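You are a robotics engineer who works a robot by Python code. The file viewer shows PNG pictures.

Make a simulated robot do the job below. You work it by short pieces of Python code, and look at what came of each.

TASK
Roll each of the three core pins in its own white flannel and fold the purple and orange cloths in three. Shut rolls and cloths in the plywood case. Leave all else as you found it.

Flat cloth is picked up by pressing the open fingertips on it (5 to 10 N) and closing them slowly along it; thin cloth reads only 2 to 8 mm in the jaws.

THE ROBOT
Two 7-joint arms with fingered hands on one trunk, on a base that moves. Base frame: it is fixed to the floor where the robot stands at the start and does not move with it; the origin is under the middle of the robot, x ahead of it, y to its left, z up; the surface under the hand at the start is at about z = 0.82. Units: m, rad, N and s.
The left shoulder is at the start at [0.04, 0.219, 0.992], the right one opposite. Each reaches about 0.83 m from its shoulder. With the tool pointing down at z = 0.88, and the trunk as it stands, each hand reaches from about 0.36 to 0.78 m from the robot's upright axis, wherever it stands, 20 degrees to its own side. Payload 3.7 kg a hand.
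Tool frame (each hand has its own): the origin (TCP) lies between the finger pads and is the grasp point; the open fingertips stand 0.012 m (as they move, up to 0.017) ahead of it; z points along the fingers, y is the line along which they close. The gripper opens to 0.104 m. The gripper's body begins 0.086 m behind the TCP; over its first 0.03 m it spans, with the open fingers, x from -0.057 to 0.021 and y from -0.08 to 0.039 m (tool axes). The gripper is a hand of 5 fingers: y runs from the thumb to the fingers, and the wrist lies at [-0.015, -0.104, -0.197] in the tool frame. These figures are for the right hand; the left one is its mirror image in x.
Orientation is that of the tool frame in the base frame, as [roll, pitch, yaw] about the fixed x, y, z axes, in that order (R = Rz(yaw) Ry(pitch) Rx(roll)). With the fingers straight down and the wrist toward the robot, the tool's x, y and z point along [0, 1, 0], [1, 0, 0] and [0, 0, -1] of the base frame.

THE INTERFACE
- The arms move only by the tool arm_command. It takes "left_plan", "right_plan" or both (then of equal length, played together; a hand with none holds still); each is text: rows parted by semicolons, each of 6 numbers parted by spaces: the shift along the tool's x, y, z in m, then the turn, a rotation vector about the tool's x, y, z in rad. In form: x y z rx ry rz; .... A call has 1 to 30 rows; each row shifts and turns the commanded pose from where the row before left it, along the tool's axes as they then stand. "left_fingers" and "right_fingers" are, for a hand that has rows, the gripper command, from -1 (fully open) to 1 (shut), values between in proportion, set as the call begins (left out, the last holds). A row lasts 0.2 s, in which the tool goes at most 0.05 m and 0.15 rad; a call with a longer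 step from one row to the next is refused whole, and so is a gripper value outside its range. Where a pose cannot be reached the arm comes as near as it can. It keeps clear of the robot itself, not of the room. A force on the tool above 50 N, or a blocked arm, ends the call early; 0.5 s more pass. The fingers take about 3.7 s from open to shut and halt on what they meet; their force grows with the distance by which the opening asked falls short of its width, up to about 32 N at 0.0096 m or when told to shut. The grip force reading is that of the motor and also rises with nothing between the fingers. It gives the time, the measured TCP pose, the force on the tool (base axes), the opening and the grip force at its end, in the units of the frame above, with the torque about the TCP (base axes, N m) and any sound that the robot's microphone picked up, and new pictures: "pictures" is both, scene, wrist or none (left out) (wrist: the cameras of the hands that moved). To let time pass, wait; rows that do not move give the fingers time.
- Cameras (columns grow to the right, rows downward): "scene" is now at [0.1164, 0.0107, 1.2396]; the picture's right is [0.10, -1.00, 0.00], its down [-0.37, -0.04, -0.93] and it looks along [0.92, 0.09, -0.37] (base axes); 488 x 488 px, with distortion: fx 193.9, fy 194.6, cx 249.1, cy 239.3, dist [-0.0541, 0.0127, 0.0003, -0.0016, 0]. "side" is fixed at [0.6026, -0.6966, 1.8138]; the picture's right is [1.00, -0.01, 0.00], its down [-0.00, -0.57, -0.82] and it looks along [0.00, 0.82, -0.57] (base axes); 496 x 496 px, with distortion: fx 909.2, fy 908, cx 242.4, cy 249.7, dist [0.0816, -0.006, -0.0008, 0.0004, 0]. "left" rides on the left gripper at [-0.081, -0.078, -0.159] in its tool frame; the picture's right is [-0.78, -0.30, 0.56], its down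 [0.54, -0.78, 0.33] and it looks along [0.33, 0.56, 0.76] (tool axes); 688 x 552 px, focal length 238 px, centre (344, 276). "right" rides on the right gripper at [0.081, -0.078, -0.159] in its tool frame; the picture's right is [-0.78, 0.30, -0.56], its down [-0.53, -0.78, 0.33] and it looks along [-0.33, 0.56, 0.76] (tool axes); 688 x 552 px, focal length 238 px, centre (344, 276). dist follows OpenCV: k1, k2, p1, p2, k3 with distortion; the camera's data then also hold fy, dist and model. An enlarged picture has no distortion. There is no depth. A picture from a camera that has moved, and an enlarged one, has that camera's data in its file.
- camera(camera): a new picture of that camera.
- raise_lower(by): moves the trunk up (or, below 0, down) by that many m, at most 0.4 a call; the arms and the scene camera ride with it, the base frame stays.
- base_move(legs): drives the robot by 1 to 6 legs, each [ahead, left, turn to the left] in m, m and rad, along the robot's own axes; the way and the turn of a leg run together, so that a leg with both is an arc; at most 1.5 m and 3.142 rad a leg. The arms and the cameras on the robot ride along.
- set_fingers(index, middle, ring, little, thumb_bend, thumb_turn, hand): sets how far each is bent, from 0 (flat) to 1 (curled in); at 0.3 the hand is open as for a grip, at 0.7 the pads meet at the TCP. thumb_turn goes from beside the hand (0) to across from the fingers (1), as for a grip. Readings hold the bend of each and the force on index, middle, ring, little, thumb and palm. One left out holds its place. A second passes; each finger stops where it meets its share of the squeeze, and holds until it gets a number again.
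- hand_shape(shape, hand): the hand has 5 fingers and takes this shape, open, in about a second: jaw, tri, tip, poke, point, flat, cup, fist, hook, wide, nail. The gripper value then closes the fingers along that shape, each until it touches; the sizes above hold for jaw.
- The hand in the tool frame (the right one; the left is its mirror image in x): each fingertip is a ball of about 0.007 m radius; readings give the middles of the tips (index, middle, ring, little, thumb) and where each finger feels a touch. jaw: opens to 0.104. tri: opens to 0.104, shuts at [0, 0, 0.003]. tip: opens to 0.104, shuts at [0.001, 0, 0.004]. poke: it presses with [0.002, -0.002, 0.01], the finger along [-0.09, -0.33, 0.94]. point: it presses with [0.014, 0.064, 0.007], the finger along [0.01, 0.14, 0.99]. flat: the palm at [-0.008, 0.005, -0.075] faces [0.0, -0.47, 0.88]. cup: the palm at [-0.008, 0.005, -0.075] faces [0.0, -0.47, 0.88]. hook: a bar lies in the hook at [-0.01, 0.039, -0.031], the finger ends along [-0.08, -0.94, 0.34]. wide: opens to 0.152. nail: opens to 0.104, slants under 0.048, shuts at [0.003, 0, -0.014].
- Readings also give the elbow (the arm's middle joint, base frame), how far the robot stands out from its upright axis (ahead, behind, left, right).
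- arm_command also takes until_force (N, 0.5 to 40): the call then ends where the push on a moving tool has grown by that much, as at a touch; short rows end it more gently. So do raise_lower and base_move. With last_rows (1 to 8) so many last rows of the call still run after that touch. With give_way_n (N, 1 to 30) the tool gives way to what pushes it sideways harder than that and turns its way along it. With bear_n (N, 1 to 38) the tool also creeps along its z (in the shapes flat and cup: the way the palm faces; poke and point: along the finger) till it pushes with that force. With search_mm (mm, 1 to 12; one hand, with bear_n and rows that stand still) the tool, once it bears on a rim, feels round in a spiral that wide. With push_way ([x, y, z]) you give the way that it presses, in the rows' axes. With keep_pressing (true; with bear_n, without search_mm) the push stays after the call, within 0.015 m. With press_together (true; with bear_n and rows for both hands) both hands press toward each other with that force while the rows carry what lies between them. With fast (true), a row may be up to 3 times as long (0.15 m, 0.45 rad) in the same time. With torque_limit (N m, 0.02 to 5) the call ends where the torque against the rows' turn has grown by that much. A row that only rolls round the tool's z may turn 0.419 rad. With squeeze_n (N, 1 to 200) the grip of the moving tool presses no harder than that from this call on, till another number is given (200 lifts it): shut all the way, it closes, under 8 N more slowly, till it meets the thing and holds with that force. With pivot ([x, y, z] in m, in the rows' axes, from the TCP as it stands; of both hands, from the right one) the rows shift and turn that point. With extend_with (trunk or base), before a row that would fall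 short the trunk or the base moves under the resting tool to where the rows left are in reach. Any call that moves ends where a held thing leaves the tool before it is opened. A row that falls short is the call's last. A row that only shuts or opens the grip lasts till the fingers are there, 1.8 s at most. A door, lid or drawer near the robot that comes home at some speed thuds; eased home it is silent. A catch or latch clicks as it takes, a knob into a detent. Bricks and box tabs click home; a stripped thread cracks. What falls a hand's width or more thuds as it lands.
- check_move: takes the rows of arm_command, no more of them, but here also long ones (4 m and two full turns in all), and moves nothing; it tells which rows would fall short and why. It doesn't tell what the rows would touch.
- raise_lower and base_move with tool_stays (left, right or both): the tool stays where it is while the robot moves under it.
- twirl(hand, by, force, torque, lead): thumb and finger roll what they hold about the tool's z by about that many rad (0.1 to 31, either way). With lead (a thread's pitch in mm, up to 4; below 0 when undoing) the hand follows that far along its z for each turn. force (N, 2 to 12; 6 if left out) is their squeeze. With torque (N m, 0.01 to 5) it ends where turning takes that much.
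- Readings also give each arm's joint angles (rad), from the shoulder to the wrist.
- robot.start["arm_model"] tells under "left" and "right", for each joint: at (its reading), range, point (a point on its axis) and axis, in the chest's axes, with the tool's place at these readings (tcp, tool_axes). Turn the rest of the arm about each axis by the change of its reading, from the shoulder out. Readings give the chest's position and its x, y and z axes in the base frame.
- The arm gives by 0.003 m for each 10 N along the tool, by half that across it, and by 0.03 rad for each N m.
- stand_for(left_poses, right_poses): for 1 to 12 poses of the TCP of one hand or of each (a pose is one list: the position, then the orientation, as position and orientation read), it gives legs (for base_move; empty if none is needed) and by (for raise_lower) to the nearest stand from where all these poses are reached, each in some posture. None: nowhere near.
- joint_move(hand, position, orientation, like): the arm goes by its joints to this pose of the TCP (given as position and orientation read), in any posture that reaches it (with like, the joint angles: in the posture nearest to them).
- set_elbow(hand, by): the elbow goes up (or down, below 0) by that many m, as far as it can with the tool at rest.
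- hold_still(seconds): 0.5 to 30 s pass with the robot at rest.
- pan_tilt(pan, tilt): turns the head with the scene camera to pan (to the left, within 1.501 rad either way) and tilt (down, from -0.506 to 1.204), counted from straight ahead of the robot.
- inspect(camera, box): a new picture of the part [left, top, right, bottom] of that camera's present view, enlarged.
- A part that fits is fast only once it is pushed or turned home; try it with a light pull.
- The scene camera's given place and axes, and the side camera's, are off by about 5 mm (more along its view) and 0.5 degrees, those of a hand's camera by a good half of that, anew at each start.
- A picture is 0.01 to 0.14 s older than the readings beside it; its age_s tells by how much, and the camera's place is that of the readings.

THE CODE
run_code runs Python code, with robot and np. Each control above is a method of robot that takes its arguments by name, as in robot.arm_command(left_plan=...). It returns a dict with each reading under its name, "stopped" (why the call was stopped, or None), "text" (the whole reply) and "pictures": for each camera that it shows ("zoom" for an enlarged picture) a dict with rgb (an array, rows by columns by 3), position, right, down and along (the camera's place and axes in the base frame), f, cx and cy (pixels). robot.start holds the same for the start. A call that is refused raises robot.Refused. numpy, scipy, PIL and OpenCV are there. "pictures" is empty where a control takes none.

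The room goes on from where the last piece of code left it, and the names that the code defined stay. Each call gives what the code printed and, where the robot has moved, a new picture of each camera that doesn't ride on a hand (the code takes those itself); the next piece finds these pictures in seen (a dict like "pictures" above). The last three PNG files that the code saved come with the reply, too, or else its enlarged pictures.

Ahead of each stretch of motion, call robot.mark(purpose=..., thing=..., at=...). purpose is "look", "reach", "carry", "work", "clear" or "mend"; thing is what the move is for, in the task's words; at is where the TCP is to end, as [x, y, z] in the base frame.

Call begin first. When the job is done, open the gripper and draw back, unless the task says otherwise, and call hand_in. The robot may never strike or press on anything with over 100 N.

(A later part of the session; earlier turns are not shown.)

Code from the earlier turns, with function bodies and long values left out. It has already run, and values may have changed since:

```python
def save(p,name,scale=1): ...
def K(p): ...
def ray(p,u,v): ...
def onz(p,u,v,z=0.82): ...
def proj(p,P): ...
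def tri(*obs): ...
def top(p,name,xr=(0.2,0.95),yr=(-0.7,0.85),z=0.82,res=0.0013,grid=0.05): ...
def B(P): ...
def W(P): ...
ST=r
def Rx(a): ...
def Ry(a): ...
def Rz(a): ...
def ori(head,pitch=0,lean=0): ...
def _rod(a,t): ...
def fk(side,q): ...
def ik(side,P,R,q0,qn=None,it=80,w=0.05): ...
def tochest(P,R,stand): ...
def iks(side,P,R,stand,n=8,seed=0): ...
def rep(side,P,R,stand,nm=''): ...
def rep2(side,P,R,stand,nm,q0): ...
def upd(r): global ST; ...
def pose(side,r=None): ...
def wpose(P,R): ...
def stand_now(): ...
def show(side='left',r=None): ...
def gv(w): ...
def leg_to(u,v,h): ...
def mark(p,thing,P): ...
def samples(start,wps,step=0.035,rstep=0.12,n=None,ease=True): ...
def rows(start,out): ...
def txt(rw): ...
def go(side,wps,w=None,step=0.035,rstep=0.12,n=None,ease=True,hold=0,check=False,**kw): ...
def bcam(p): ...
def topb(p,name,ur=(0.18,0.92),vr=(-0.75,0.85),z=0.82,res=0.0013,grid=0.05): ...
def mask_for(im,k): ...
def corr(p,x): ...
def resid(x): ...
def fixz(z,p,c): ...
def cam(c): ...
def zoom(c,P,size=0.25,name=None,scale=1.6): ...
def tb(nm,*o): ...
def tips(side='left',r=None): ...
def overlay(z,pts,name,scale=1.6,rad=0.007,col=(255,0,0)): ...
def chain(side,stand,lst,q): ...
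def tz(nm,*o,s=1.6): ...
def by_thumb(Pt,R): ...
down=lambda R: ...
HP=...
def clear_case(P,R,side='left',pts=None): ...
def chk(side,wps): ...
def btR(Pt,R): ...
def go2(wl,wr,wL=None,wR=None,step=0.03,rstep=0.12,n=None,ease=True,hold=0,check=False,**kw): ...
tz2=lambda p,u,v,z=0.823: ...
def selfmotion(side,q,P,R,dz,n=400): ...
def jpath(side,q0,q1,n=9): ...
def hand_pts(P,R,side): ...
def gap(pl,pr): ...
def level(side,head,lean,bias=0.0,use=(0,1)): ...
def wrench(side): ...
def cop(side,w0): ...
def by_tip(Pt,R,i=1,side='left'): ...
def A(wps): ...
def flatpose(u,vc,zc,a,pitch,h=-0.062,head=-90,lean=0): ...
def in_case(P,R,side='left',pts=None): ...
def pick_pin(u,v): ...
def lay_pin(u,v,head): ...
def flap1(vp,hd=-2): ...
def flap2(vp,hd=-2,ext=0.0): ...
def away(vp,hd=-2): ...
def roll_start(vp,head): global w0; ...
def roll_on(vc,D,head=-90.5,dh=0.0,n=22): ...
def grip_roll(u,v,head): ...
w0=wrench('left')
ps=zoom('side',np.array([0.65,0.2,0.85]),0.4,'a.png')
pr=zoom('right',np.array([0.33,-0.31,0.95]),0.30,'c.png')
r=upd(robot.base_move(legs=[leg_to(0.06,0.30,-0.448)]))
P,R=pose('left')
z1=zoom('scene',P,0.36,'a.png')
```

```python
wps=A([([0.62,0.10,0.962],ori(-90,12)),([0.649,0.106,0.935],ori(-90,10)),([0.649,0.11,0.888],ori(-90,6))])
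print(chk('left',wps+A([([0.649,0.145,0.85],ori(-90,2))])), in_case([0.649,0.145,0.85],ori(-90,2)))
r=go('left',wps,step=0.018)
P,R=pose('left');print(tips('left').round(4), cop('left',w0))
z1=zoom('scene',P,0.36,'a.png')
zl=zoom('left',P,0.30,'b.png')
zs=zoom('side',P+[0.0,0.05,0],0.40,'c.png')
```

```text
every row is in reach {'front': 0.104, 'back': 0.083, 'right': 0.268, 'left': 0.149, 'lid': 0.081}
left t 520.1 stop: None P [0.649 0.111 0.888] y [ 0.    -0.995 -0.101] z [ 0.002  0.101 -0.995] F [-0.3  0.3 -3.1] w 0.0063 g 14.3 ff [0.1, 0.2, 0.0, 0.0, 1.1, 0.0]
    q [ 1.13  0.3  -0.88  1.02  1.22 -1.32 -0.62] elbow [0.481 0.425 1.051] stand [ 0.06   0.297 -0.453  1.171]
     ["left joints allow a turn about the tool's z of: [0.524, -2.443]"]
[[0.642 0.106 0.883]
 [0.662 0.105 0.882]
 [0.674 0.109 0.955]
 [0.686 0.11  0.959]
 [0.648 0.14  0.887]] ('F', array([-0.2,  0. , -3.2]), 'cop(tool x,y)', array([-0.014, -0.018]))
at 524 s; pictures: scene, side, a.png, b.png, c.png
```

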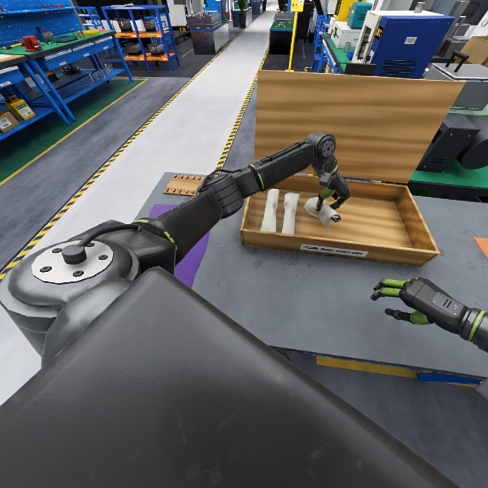

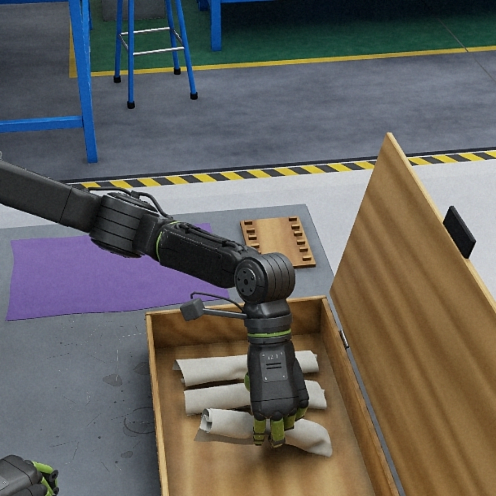

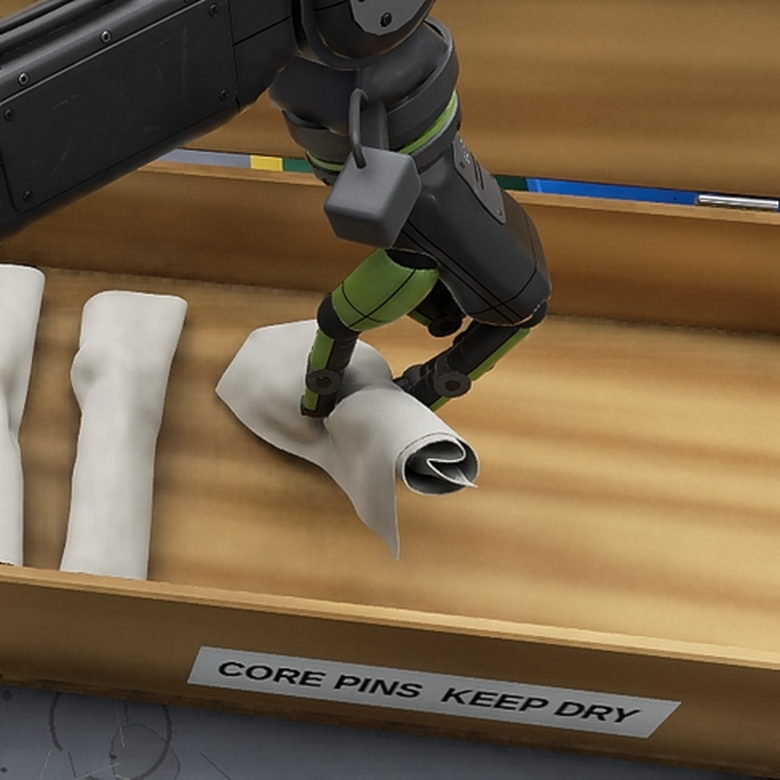

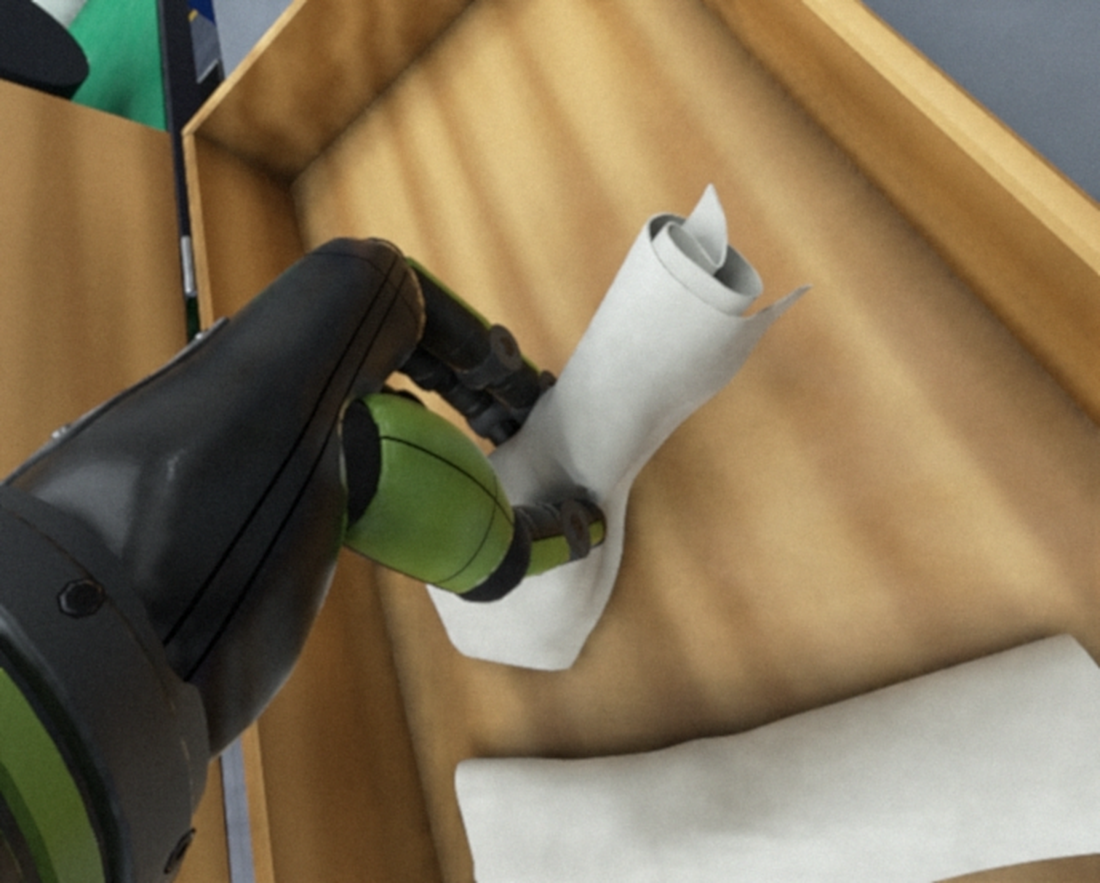

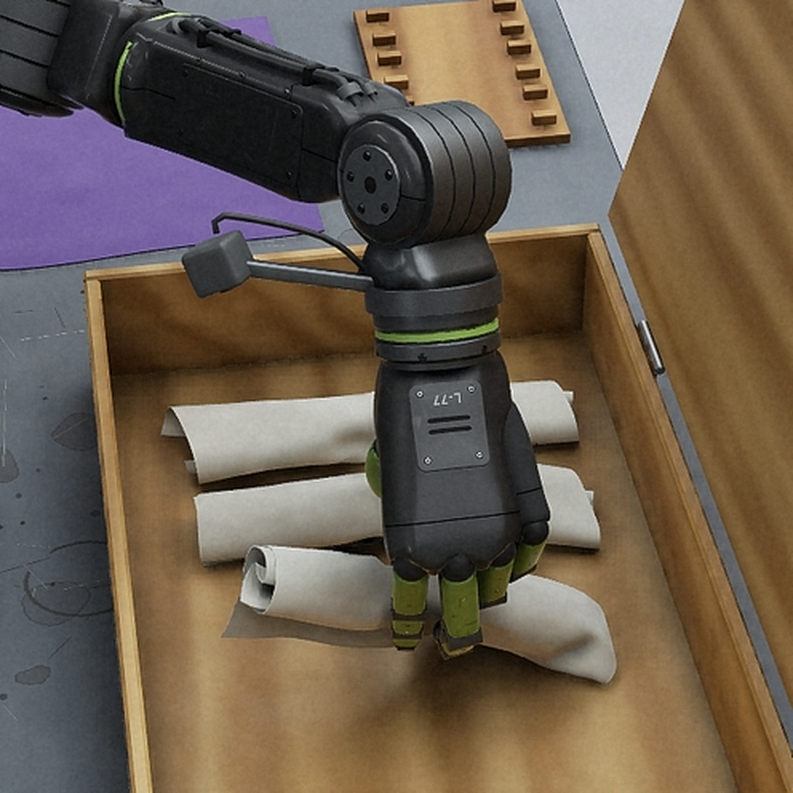

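```python
tz('bulge',(z1,217,392),(zl,572,668))
tz('far',(z1,252,331),(zl,462,652))
tz('tail',(z1,398,558),(zl,808,287),(zs,222,636))
tz('inner',(z1,478,486),(zl,710,185),(zs,243,604))
for z in (0.838,0.845):print(B(onz(zs,610/1.6,682/1.6,z)).round(3),B(onz(zs,540/1.6,660/1.6,z)).round(3))
z2=zoom('scene',np.array([0.66,0.12,0.87]),0.2,'a.png')
z3=zoom('side',np.array([0.68,0.12,0.87]),0.22,'b.png')
z4=zoom('right',np.array([0.66,0.12,0.89]),0.3,'c.png')
```

```text
bulge [0.705 0.176 0.829] [0.0008, 0.0008]
far [0.761 0.154 0.825] [0.0002, 0.0002]
tail [0.555 0.11  0.886] [0.0015, 0.0015, 0.0009]
inner [0.564 0.09  0.928] [0.0016, 0.0015, 0.0007]
[0.747 0.099 0.838] [0.715 0.119 0.838]
[0.745 0.093 0.845] [0.714 0.112 0.845]
at 530 s; pictures: a.png, b.png, c.png
```

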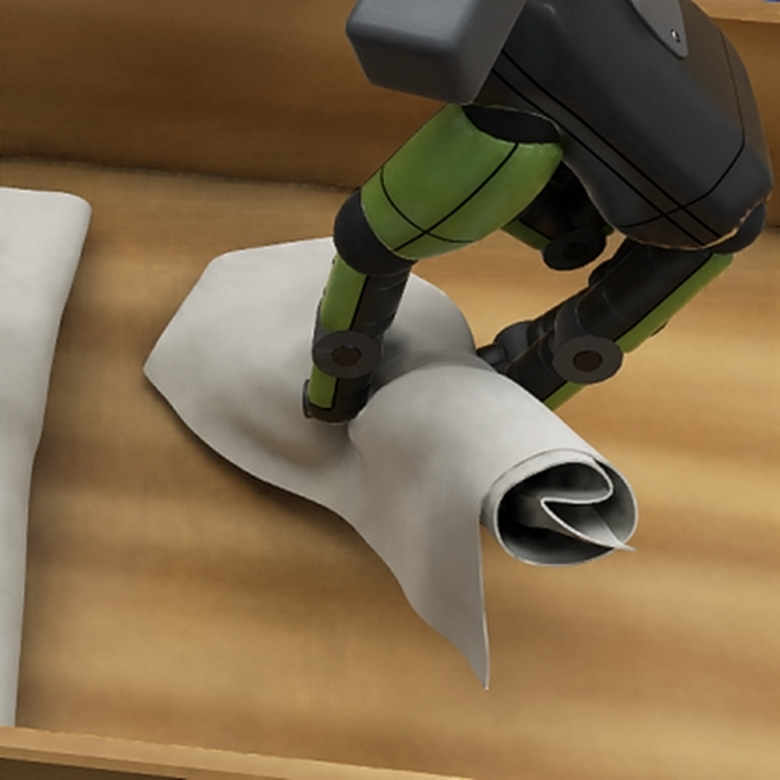

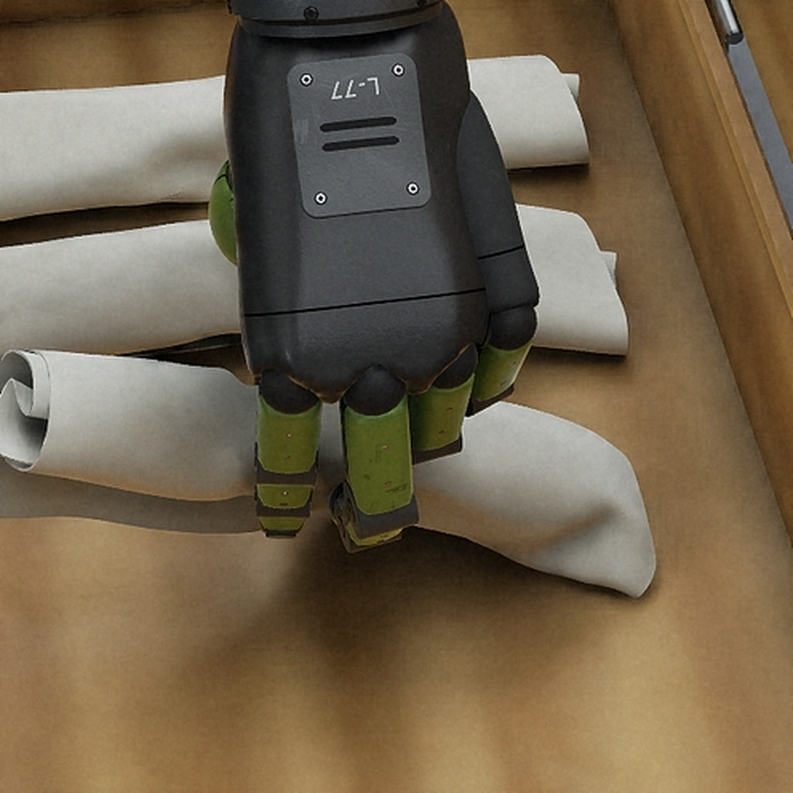

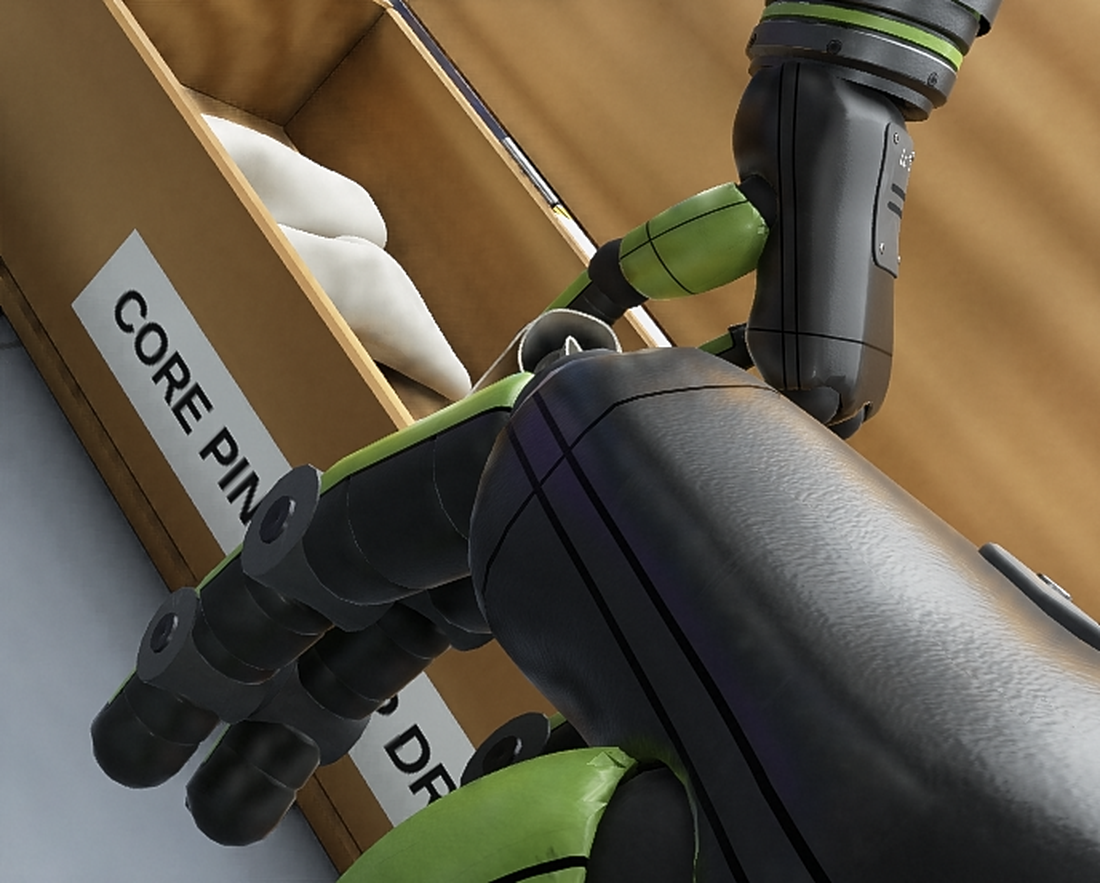

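```python
r=go('left',A([([0.647,0.113,0.869],ori(-90,4)),([0.645,0.130,0.857],ori(-90,3)),([0.645,0.139,0.851],ori(-90,2))]),step=0.008,ease=False)
P,R=pose('left');print(tips('left').round(4), cop('left',w0))
z1=zoom('scene',P,0.30,'a.png')
zl=zoom('left',P,0.30,'b.png')
zs=zoom('side',P+[0.0,0.05,0],0.34,'c.png')
```

```text
left t 534.8 stop: None P [0.645 0.139 0.851] y [-0.002 -0.999 -0.034] z [-0.002  0.034 -0.999] F [-0.5  2.  -3.1] w 0.0065 g 13.6 ff [0.3, 0.1, 0.1, 0.0, 1.1, 0.1]
    q [ 1.    0.39 -0.83  1.13  1.25 -1.24 -0.68] elbow [0.472 0.462 1.02 ] stand [ 0.06   0.297 -0.453  1.17 ]
     ["left joints allow a turn about the tool's z of: [0.698, -2.793]"]
[[0.639 0.134 0.845]
 [0.659 0.133 0.844]
 [0.67  0.141 0.916]
 [0.682 0.143 0.921]
 [0.644 0.168 0.848]] ('F', array([-0.5,  1.7, -3.2]), 'cop(tool x,y)', array([-0.008, -0.029]))
at 539 s; pictures: scene, side, a.png, b.png, c.png
```

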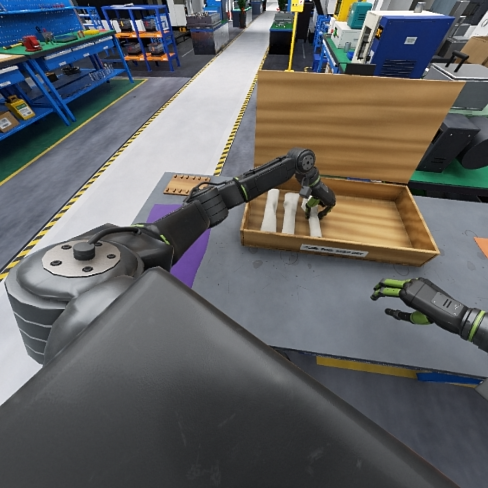

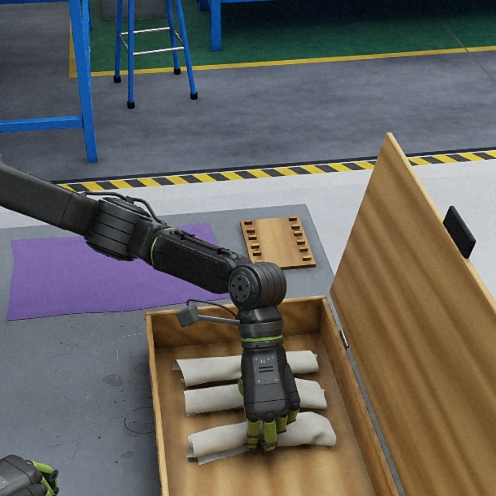

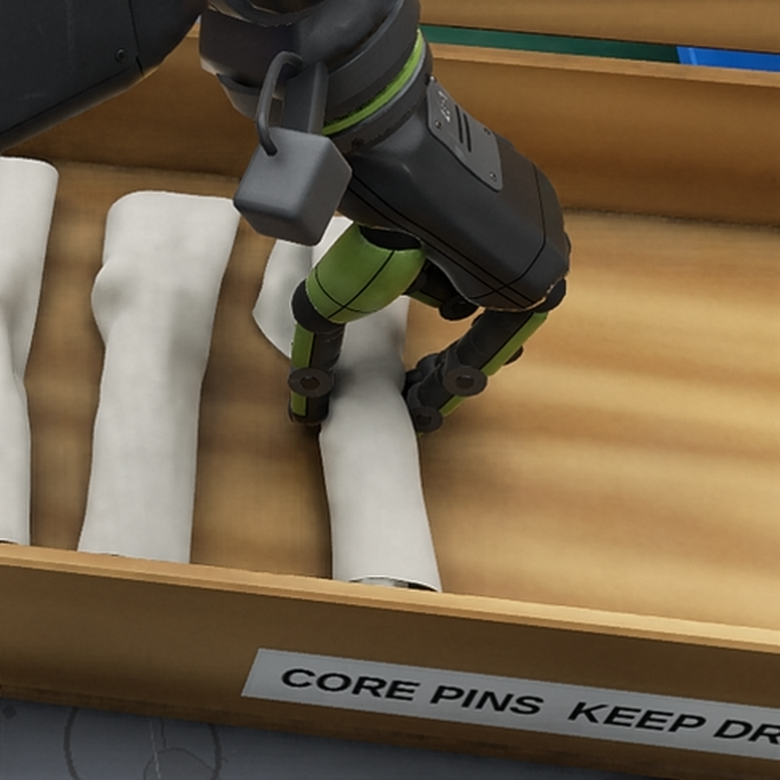

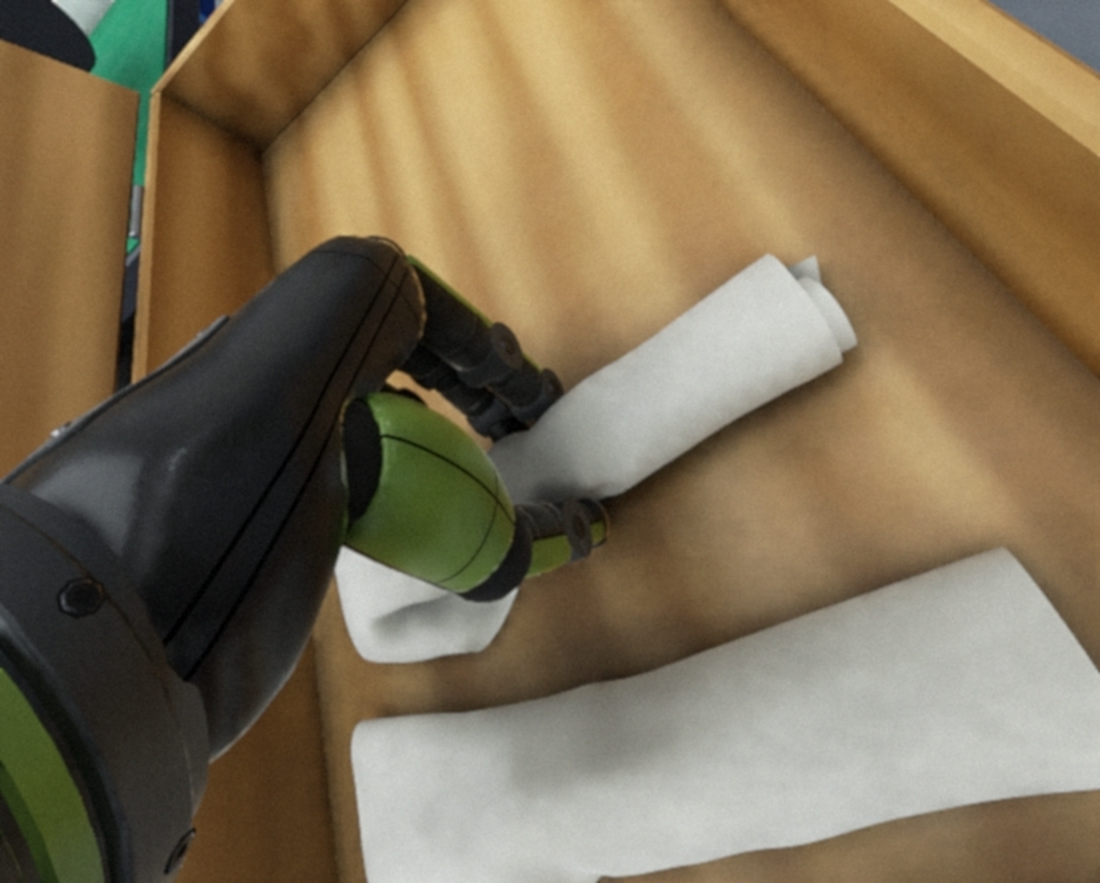

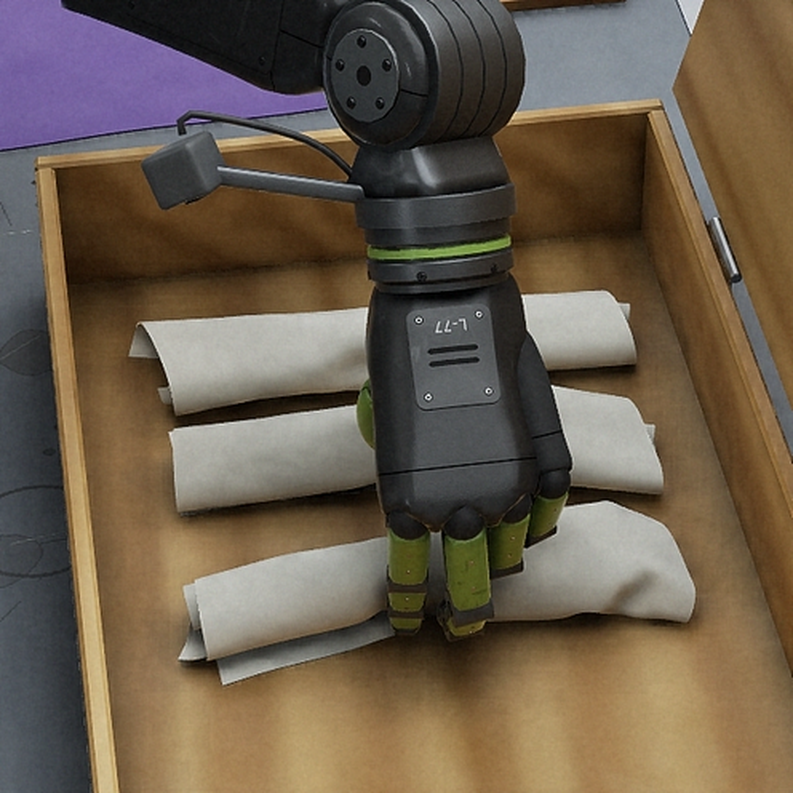

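```python
r=go('left',A([([0.645,0.143,0.844],ori(-90,2))]),n=2,ease=False,until_force=3)
mark('clear','third core pin roll',np.array([0.62,0.14,0.96]))
r=go('left',[],hold=6,w=0.05,squeeze_n=200)
P,R=pose('left')
r=go('left',[(P+[0,0,0.05],R)],step=0.018,ease=False)
z1=zoom('scene',np.array([0.65,0.16,0.85]),0.30,'a.png')
zl=zoom('left',np.array([0.65,0.16,0.85]),0.32,'b.png')
zs=zoom('side',np.array([0.65,0.18,0.85]),0.32,'c.png')
```

```text
left t 542.9 stop: stopped in row 2 (left hand): the force on the tool changed by as much as was asked; the commanded pose now lies on the row's line, as far along as the tool got P [0.645 0.141 0.849] y [-0.002 -0.999 -0.035] z [-0.002  0.035 -0.999] F [-0.3  3.4 -2.8] w 0.0063 g 13.4 ff [0.5, 0.8, 0.1, 0.0, 1.1, 0.1]
    q [ 0.99  0.4  -0.83  1.13  1.25 -1.24 -0.68] elbow [0.471 0.463 1.019] stand [ 0.06   0.297 -0.453  1.17 ]
     ["left joints allow a turn about the tool's z of: [0.698, -2.793]", "stopped in row 2 (left hand): the force on the tool changed by as much as was asked; the commanded pose now lies on the row's line, as far along as the tool got"]
left t 545.4 stop: None P [0.645 0.141 0.849] y [-0.002 -0.999 -0.035] z [-0.002  0.035 -0.999] F [-0.3  0.5 -0.2] w 0.0512 g 0.1 ff [0.0, 0.0, 0.0, 0.0, 0.0, 0.1]
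    q [ 0.99  0.4  -0.83  1.13  1.25 -1.24 -0.68] elbow [0.471 0.463 1.019] stand [ 0.06   0.297 -0.453  1.17 ]
     ["left joints allow a turn about the tool's z of: [0.698, -2.793]"]
left t 546.5 stop: None P [0.645 0.14  0.899] y [-0.002 -0.999 -0.037] z [-0.002  0.037 -0.999] F [-0.2  0.4 -0.2] w 0.0512 g 0.1 ff [0.0, 0.0, 0.1, 0.1, 0.0, 0.1]
    q [ 1.06  0.41 -0.81  1.18  1.26 -1.33 -0.61] elbow [0.481 0.463 1.038] stand [ 0.06   0.297 -0.453  1.17 ]
     ["left joints allow a turn about the tool's z of: [0.698, -2.793]"]
at 546 s; pictures: scene, side, a.png, b.png, c.png
```

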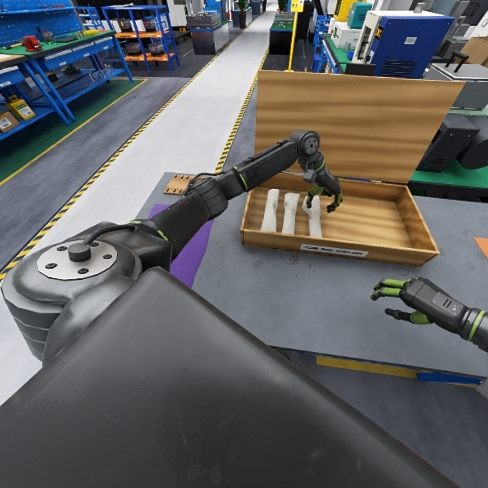

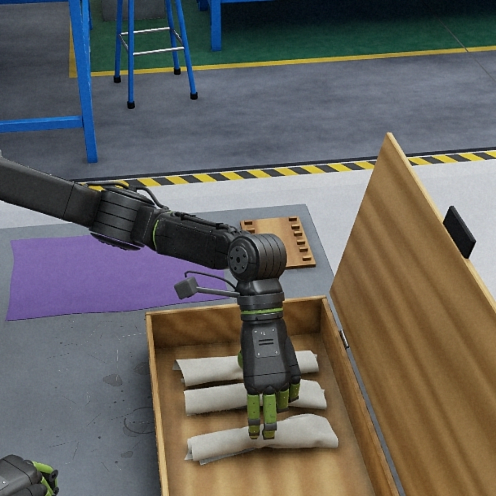

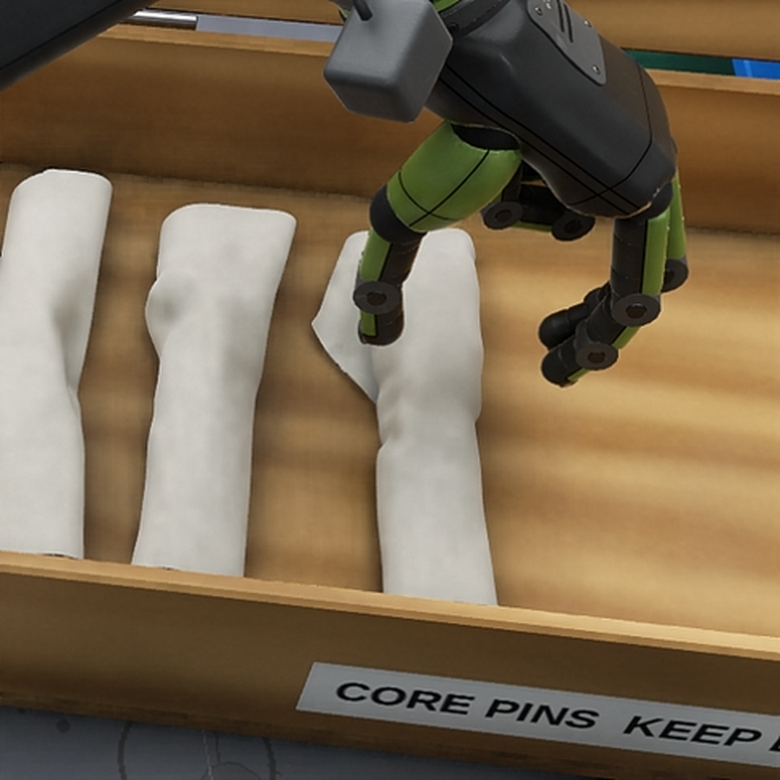

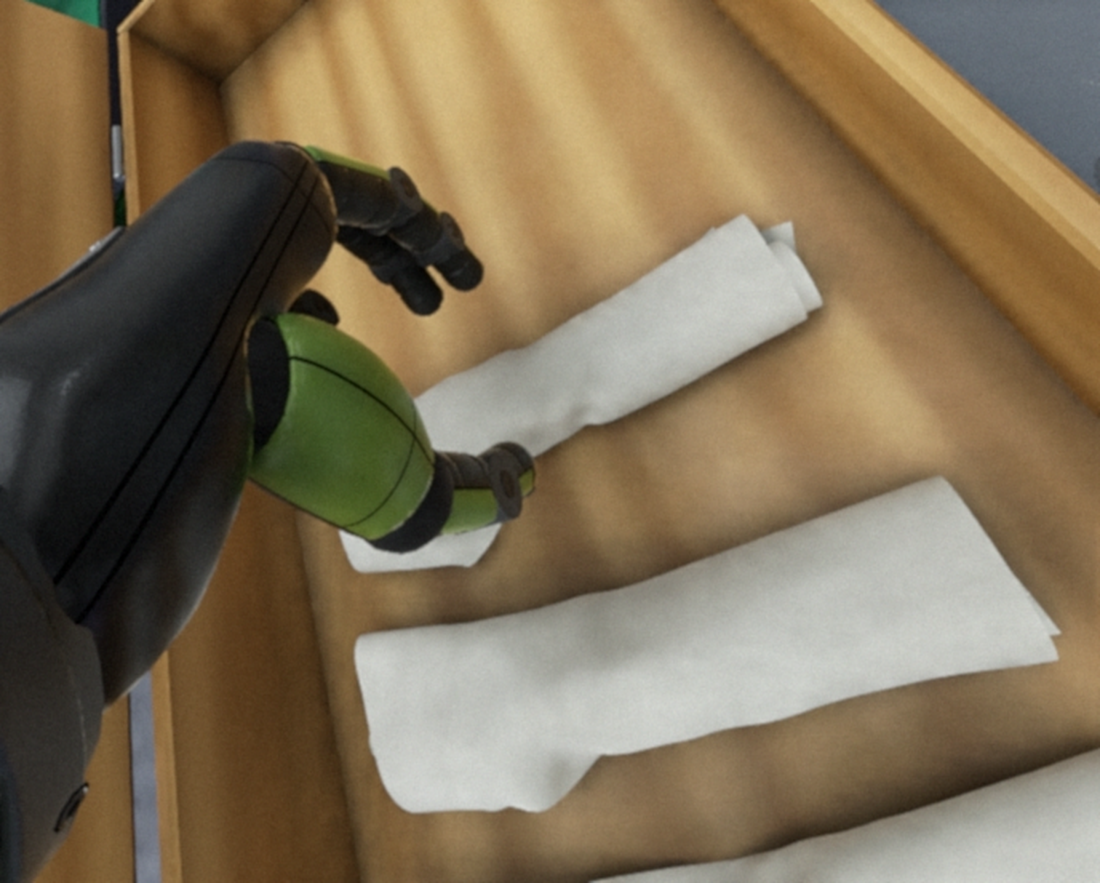

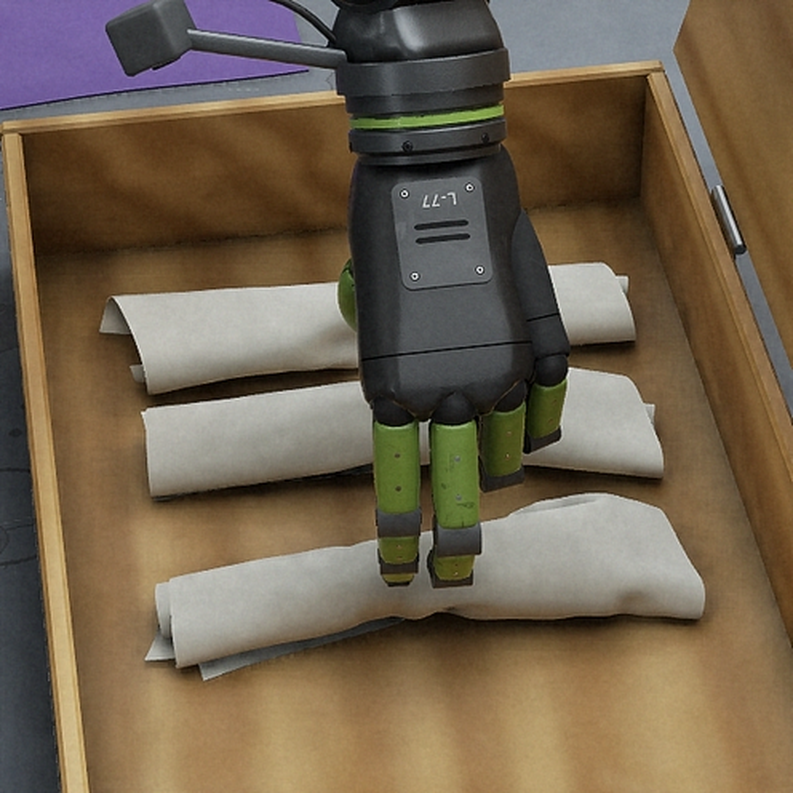

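```python
print([ (j['range']) for j in robot.start['arm_model']['left']['joints']] if 'joints' in robot.start['arm_model']['left'] else robot.start['arm_model']['left'])
print(HP['tri'].round(3))
print(ST['trunk travel left (down, up)'],ST['stands out'])
zs2=zoom('side',np.array([0.46,0.63,0.824]),0.5,'a.png')
topb(zs2,'b.png',(0.22,0.72),(0.45,0.82),0.823,0.0006,0.02)
topb(zs,'c.png',(0.48,0.82),(0.05,0.4),0.845,0.0005,0.02)
```

```text
{'at': [-0.39881, 2.47558, 1.34949, 1.17914, 1.90904, -1.83068, 0.50231], 'range': [[-1.15192, 2.96706], [-0.40143, 2.56563], [-2.56563, 2.56563], [0.03491, 2.51327], [-2.86234, 2.86234], [-2.00713, 2.00713], [-3.00197, 3.00197]], 'point': [[0.0394, 0.1495, 0.0008], [0.0394, 0.218, 0.0009], [0.0684, 0.2767, 0.0699], [0.1449, 0.3984, 0.2404], [0.1958, 0.3712, 0.3168], [0.2993, 0.2768, 0.4584], [0.3324, 0.277, 0.4144]], 'axis': [[0.0, -1.0, -0.0012], [0.9218, 0.0004, -0.3878], [-0.3049, -0.617, -0.7255], [0.8466, 0.1732, -0.5032], [-0.5195, 0.474, -0.7109], [-0.3898, -0.8719, -0.2965], [-0.6014, -0.0029, 0.799]], 'slides': [False, False, False, False, False, False, False], 'tcp': [0.4035, 0.2628, 0.2609], 'tool_axes': [[0.0058, 1.0, 0.0079], [1.0, -0.0058, -0.0006], [-0.0005, 0.0079, -1.0]]}
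[[-0.009  0.02   0.004  0.009]
 [ 0.009  0.02   0.004  0.009]
 [ 0.    -0.02   0.003  0.009]
 [-0.012  0.038 -0.025  0.011]
 [ 0.012  0.045 -0.03   0.011]
 [ 0.028  0.025 -0.03   0.011]
 [ 0.046  0.018 -0.04   0.011]
 [ 0.028  0.    -0.033  0.011]
 [ 0.046  0.    -0.042  0.011]
 [ 0.046  0.025 -0.075  0.012]
 [ 0.012  0.03  -0.075  0.012]
 [ 0.045 -0.03  -0.11   0.014]
 [-0.01  -0.03  -0.11   0.014]
 [ 0.    -0.052 -0.06   0.017]
 [ 0.015 -0.068 -0.15   0.04 ]
 [ 0.015 -0.104 -0.197  0.045]
 [-0.006  0.022 -0.078  0.017]
 [-0.006  0.    -0.095  0.017]
 [-0.006 -0.022 -0.11   0.017]
 [ 0.018  0.022 -0.078  0.017]
 [ 0.018  0.    -0.095  0.017]
 [ 0.018 -0.022 -0.11   0.017]
 [ 0.042  0.022 -0.078  0.017]
 [ 0.042  0.    -0.095  0.017]
 [ 0.042 -0.022 -0.11   0.017]
 [ 0.    -0.042 -0.126  0.02 ]
 [ 0.03  -0.042 -0.126  0.02 ]
 [-0.02  -0.085 -0.175  0.012]
 [-0.045 -0.085 -0.172  0.012]
 [-0.065 -0.085 -0.17   0.014]
 [-0.086 -0.086 -0.17   0.022]]
[-0.408, 0.064] [0.66, 0.34, 0.41, 0.58]
at 546 s; pictures: a.png, b.png, c.png
```

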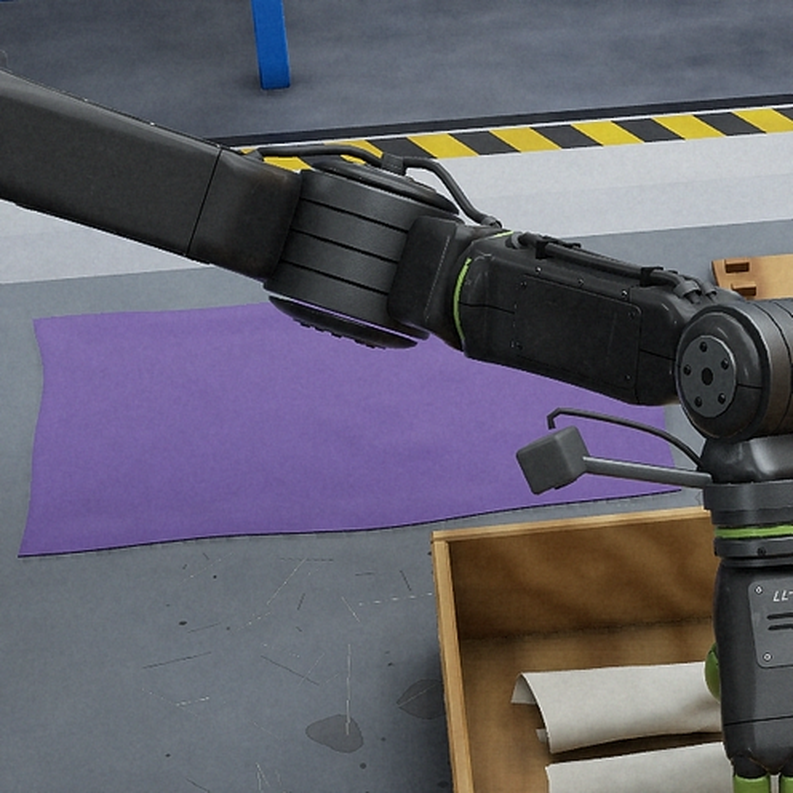

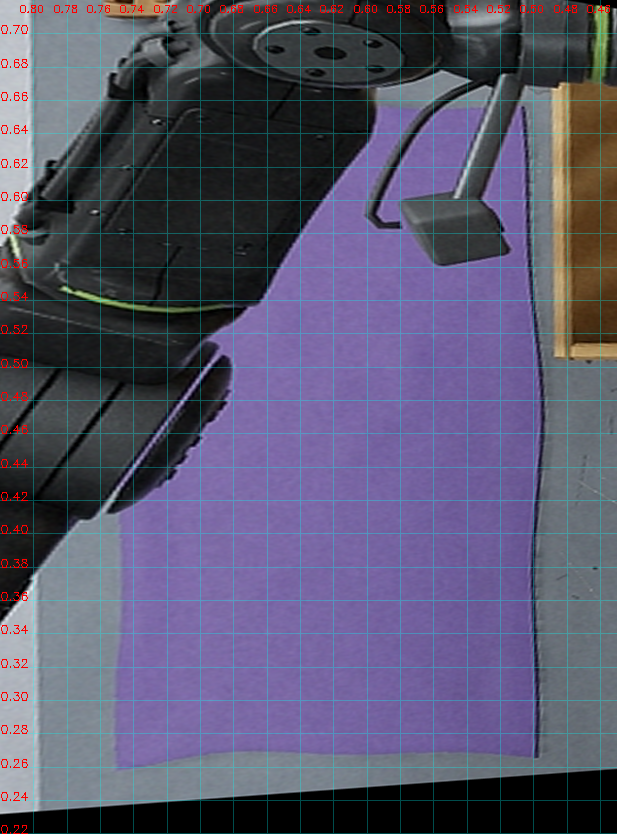

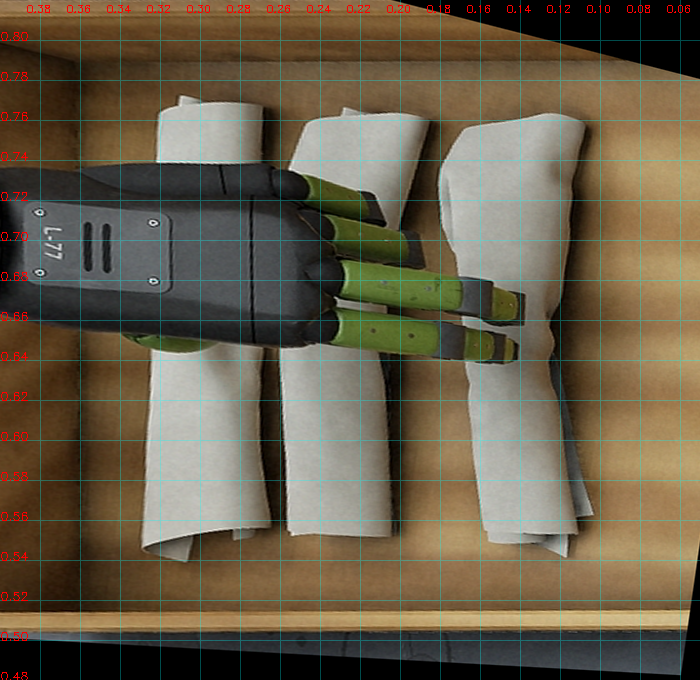

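```python
def flip(R,deg): return Ry(np.radians(deg))@R
def seq(stand,items,side='left',q=None):
    q=np.array([0.5,0.5,-0.6,1.6,0.3,-0.8,0.]) if q is None else q
    print(stand)
    for nm,P,R in items:
        Pc,Rc=tochest(np.array(P),R,stand);u,v,h,z=stand
        q,e,pts=ik(side,Pc,Rc,q,np.array([0.7,0.7,-0.8,1.4,0,0,0]),it=150)
        print('  %-10s'%nm,q.round(2),'err %.3f'%e,'elbow',(Rz(h)@pts[3]+[u,v,z]).round(2),'low',clear_case(np.array(P),R,side)[1])
hd=-20
items=[('far',[0.622,0.735,0.837],ori(hd)),('apex',[0.53,0.735,0.93],flip(ori(hd),-20)),('rel',[0.42,0.735,0.85],flip(ori(hd),-40)),
('near',[0.29,0.735,0.837],ori(hd)),('apex',[0.39,0.735,0.94],flip(ori(hd),25)),('rel',[0.50,0.735,0.855],flip(ori(hd),45)),('carry',[0.455,0.725,0.84],ori(-90)),('lift',[0.455,0.725,0.96],ori(-90))]
for st_ in [(-0.03,0.63,0,1.17),(-0.08,0.63,0,1.17),(-0.03,0.63,0,1.23)]:
    seq(st_,items)
for st_ in [(0.06,-0.03,0,1.17),(0.06,-0.03,0,1.10)]:
  for h in (-90,-60):
    seq(st_,[('over%d'%h,[0.59,0.07,0.96],ori(h)),('front',[0.59,0.07,0.85],ori(h)),('mid',[0.65,0.07,0.85],ori(h)),('overb',[0.72,0.07,0.96],ori(h)),('back',[0.72,0.07,0.85],ori(h))],q=np.array([1,0.5,-1,1.3,1.2,-1.2,-0.6]))
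for h in (0,10,20,30):
    print(h,[gap((np.array([0.5,0.105,0.84]),flip(ori(-h),a)),(np.array([0.5,-0.105,0.84]),flip(ori(h),a)))[0] for a in (0,45,-40)])
print(gap((np.array([0.5,0.095,0.84]),ori(-90)),(np.array([0.5,-0.095,0.84]),ori(90))))
```

```text
(-0.03, 0.63, 0, 1.17)
  far        [ 0.98  0.3  -0.88  1.1   0.71 -1.06  0.23] err 0.000 elbow [0.27 0.93 1.01] low 0.824
  apex       [ 0.79  0.58 -0.86  1.93  0.36 -1.2   0.61] err 0.000 elbow [0.21 1.01 0.99] low 0.9118
  rel        [ 0.31  0.74 -1.07  2.18 -0.61 -0.99  1.1 ] err 0.000 elbow [0.09 1.05 0.94] low 0.8266
  near       [ 0.52  0.8  -1.12  2.47  0.29 -1.48  1.  ] err 0.000 elbow [0.13 1.06 0.97] low 0.824
  apex       [ 1.23  0.69 -1.19  1.91  1.3  -1.54  0.83] err 0.000 elbow [0.25 1.04 1.09] low 0.9181
  rel        [ 1.24  0.24 -1.2   0.79  1.41 -1.59  0.23] err 0.000 elbow [0.31 0.91 1.08] low 0.8277
  carry      [ 0.9   0.55 -0.93  1.47  1.49 -1.3  -0.92] err 0.000 elbow [0.23 1.   1.01] low 0.827
  lift       [ 1.14  0.6  -0.95  1.56  1.64 -1.43 -0.74] err 0.000 elbow [0.26 1.01 1.07] low 0.947
(-0.08, 0.63, 0, 1.17)
  far        [ 1.13  0.14 -0.88  0.67  0.81 -0.93  0.03] err 0.000 elbow [0.25 0.88 1.05] low 0.824
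  apex       [ 0.85  0.5  -0.84  1.72  0.4  -1.11  0.51] err 0.000 elbow [0.18 0.99 0.99] low 0.9118
  rel        [ 0.4   0.68 -1.02  2.04 -0.5  -0.9   1.05] err 0.000 elbow [0.07 1.04 0.94] low 0.8266
  near       [ 0.59  0.77 -1.06  2.32  0.4  -1.41  0.92] err 0.000 elbow [0.1  1.06 0.98] low 0.824
  apex       [ 1.25  0.61 -1.17  1.69  1.3  -1.53  0.7 ] err 0.000 elbow [0.22 1.02 1.09] low 0.9181
  rel        [ 1.38 -0.08 -1.01  0.05  1.2  -1.54 -0.16] err 0.020 elbow [0.27 0.81 1.12] low 0.8277
  carry      [ 2.95 -0.38 -0.95  0.05  1.32 -1.7  -2.98] err 1.634 elbow [0.   0.71 1.46] low 0.827
  lift       [ 2.95 -0.38 -1.01  0.05  1.31 -1.75 -2.98] err 1.499 elbow [0.   0.71 1.46] low 0.947
(-0.03, 0.63, 0, 1.23)
  far        [ 0.92  0.25 -0.89  0.96  0.68 -0.92  0.19] err 0.000 elbow [0.27 0.91 1.05] low 0.824
  apex       [ 0.68  0.57 -0.89  1.85  0.24 -1.06  0.64] err 0.000 elbow [0.19 1.01 1.02] low 0.9118
  rel        [ 0.25  0.7  -1.1   2.   -0.79 -0.89  1.26] err 0.000 elbow [0.08 1.04 0.99] low 0.8266
  near       [ 0.34  0.79 -1.11  2.33  0.13 -1.31  0.95] err 0.000 elbow [0.1  1.06 1.01] low 0.824
  apex       [ 1.05  0.67 -1.15  1.88  1.15 -1.49  0.78] err 0.000 elbow [0.24 1.03 1.11] low 0.9181
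  rel        [ 1.14  0.16 -1.1   0.62  1.27 -1.52  0.11] err 0.000 elbow [0.3  0.88 1.11] low 0.8277
  carry      [ 0.8   0.51 -0.93  1.36  1.44 -1.24 -1.03] err 0.000 elbow [0.22 0.99 1.04] low 0.827
  lift       [ 1.01  0.58 -0.94  1.54  1.56 -1.37 -0.82] err 0.000 elbow [0.25 1.01 1.1 ] low 0.947
(0.06, -0.03, 0, 1.17)
  over-90    [ 1.2   0.52 -0.97  1.32  1.65 -1.46 -0.88] err 0.000 elbow [0.37 0.33 1.08] low 0.947
  front      [ 0.99  0.47 -0.94  1.24  1.52 -1.35 -1.04] err 0.000 elbow [0.35 0.32 1.02] low 0.837
  mid        [ 1.13  0.28 -0.92  0.78  1.53 -1.39 -1.27] err 0.000 elbow [0.38 0.26 1.05] low 0.837
  overb      [ 1.44  0.11 -0.88  0.35  1.52 -1.53 -1.39] err 0.031 elbow [0.42 0.21 1.14] low 0.947
  back       [ 1.26  0.1  -0.88  0.35  1.49 -1.39 -1.49] err 0.044 elbow [0.41 0.21 1.09] low 0.837
(0.06, -0.03, 0, 1.17)
  over-60    [ 1.09  0.59 -0.88  1.61  1.31 -1.33 -0.24] err 0.000 elbow [0.35 0.35 1.06] low 0.947
  front      [ 0.86  0.55 -0.87  1.53  1.18 -1.17 -0.37] err 0.000 elbow [0.32 0.34 1.  ] low 0.837
  mid        [ 0.97  0.42 -0.86  1.2   1.23 -1.16 -0.56] err 0.000 elbow [0.35 0.3  1.02] low 0.837
  overb      [ 1.32  0.25 -0.87  0.75  1.34 -1.29 -0.71] err 0.000 elbow [0.4  0.25 1.1 ] low 0.947
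  back       [ 1.17  0.18 -0.85  0.6   1.32 -1.13 -0.89] err 0.000 elbow [0.39 0.23 1.06] low 0.837
(0.06, -0.03, 0, 1.1)
  over-90    [ 1.36  0.52 -1.    1.31  1.74 -1.53 -0.81] err 0.000 elbow [0.38 0.33 1.05] low 0.947
  front      [ 1.12  0.5  -0.96  1.31  1.6  -1.42 -0.93] err 0.000 elbow [0.36 0.33 0.99] low 0.837
  mid        [ 1.24  0.33 -0.96  0.89  1.6  -1.46 -1.15] err 0.000 elbow [0.39 0.28 1.01] low 0.837
  overb      [ 1.56  0.11 -0.91  0.35  1.56 -1.61 -1.32] err 0.034 elbow [0.42 0.21 1.11] low 0.947
  back       [ 1.38  0.11 -0.88  0.35  1.5  -1.48 -1.42] err 0.033 elbow [0.41 0.21 1.05] low 0.837
(0.06, -0.03, 0, 1.1)
  over-60    [ 1.26  0.59 -0.91  1.59  1.42 -1.41 -0.18] err 0.000 elbow [0.36 0.35 1.03] low 0.947
  front      [ 1.    0.58 -0.88  1.6   1.26 -1.27 -0.28] err 0.000 elbow [0.34 0.35 0.96] low 0.837
  mid        [ 1.09  0.45 -0.87  1.27  1.28 -1.27 -0.46] err 0.000 elbow [0.36 0.31 0.98] low 0.837
  overb      [ 1.45  0.24 -0.89  0.73  1.39 -1.38 -0.67] err 0.000 elbow [0.41 0.25 1.08] low 0.947
  back       [ 1.25  0.23 -0.86  0.73  1.32 -1.24 -0.76] err 0.000 elbow [0.4  0.25 1.02] low 0.837
0 [-0.006, -0.006, -0.006]
10 [0.026, 0.026, 0.026]
20 [0.063, 0.063, 0.063]
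30 [0.103, 0.103, 0.103]
(0.078, 4, 4)
at 546 s; pictures: none, as the robot has not moved
```

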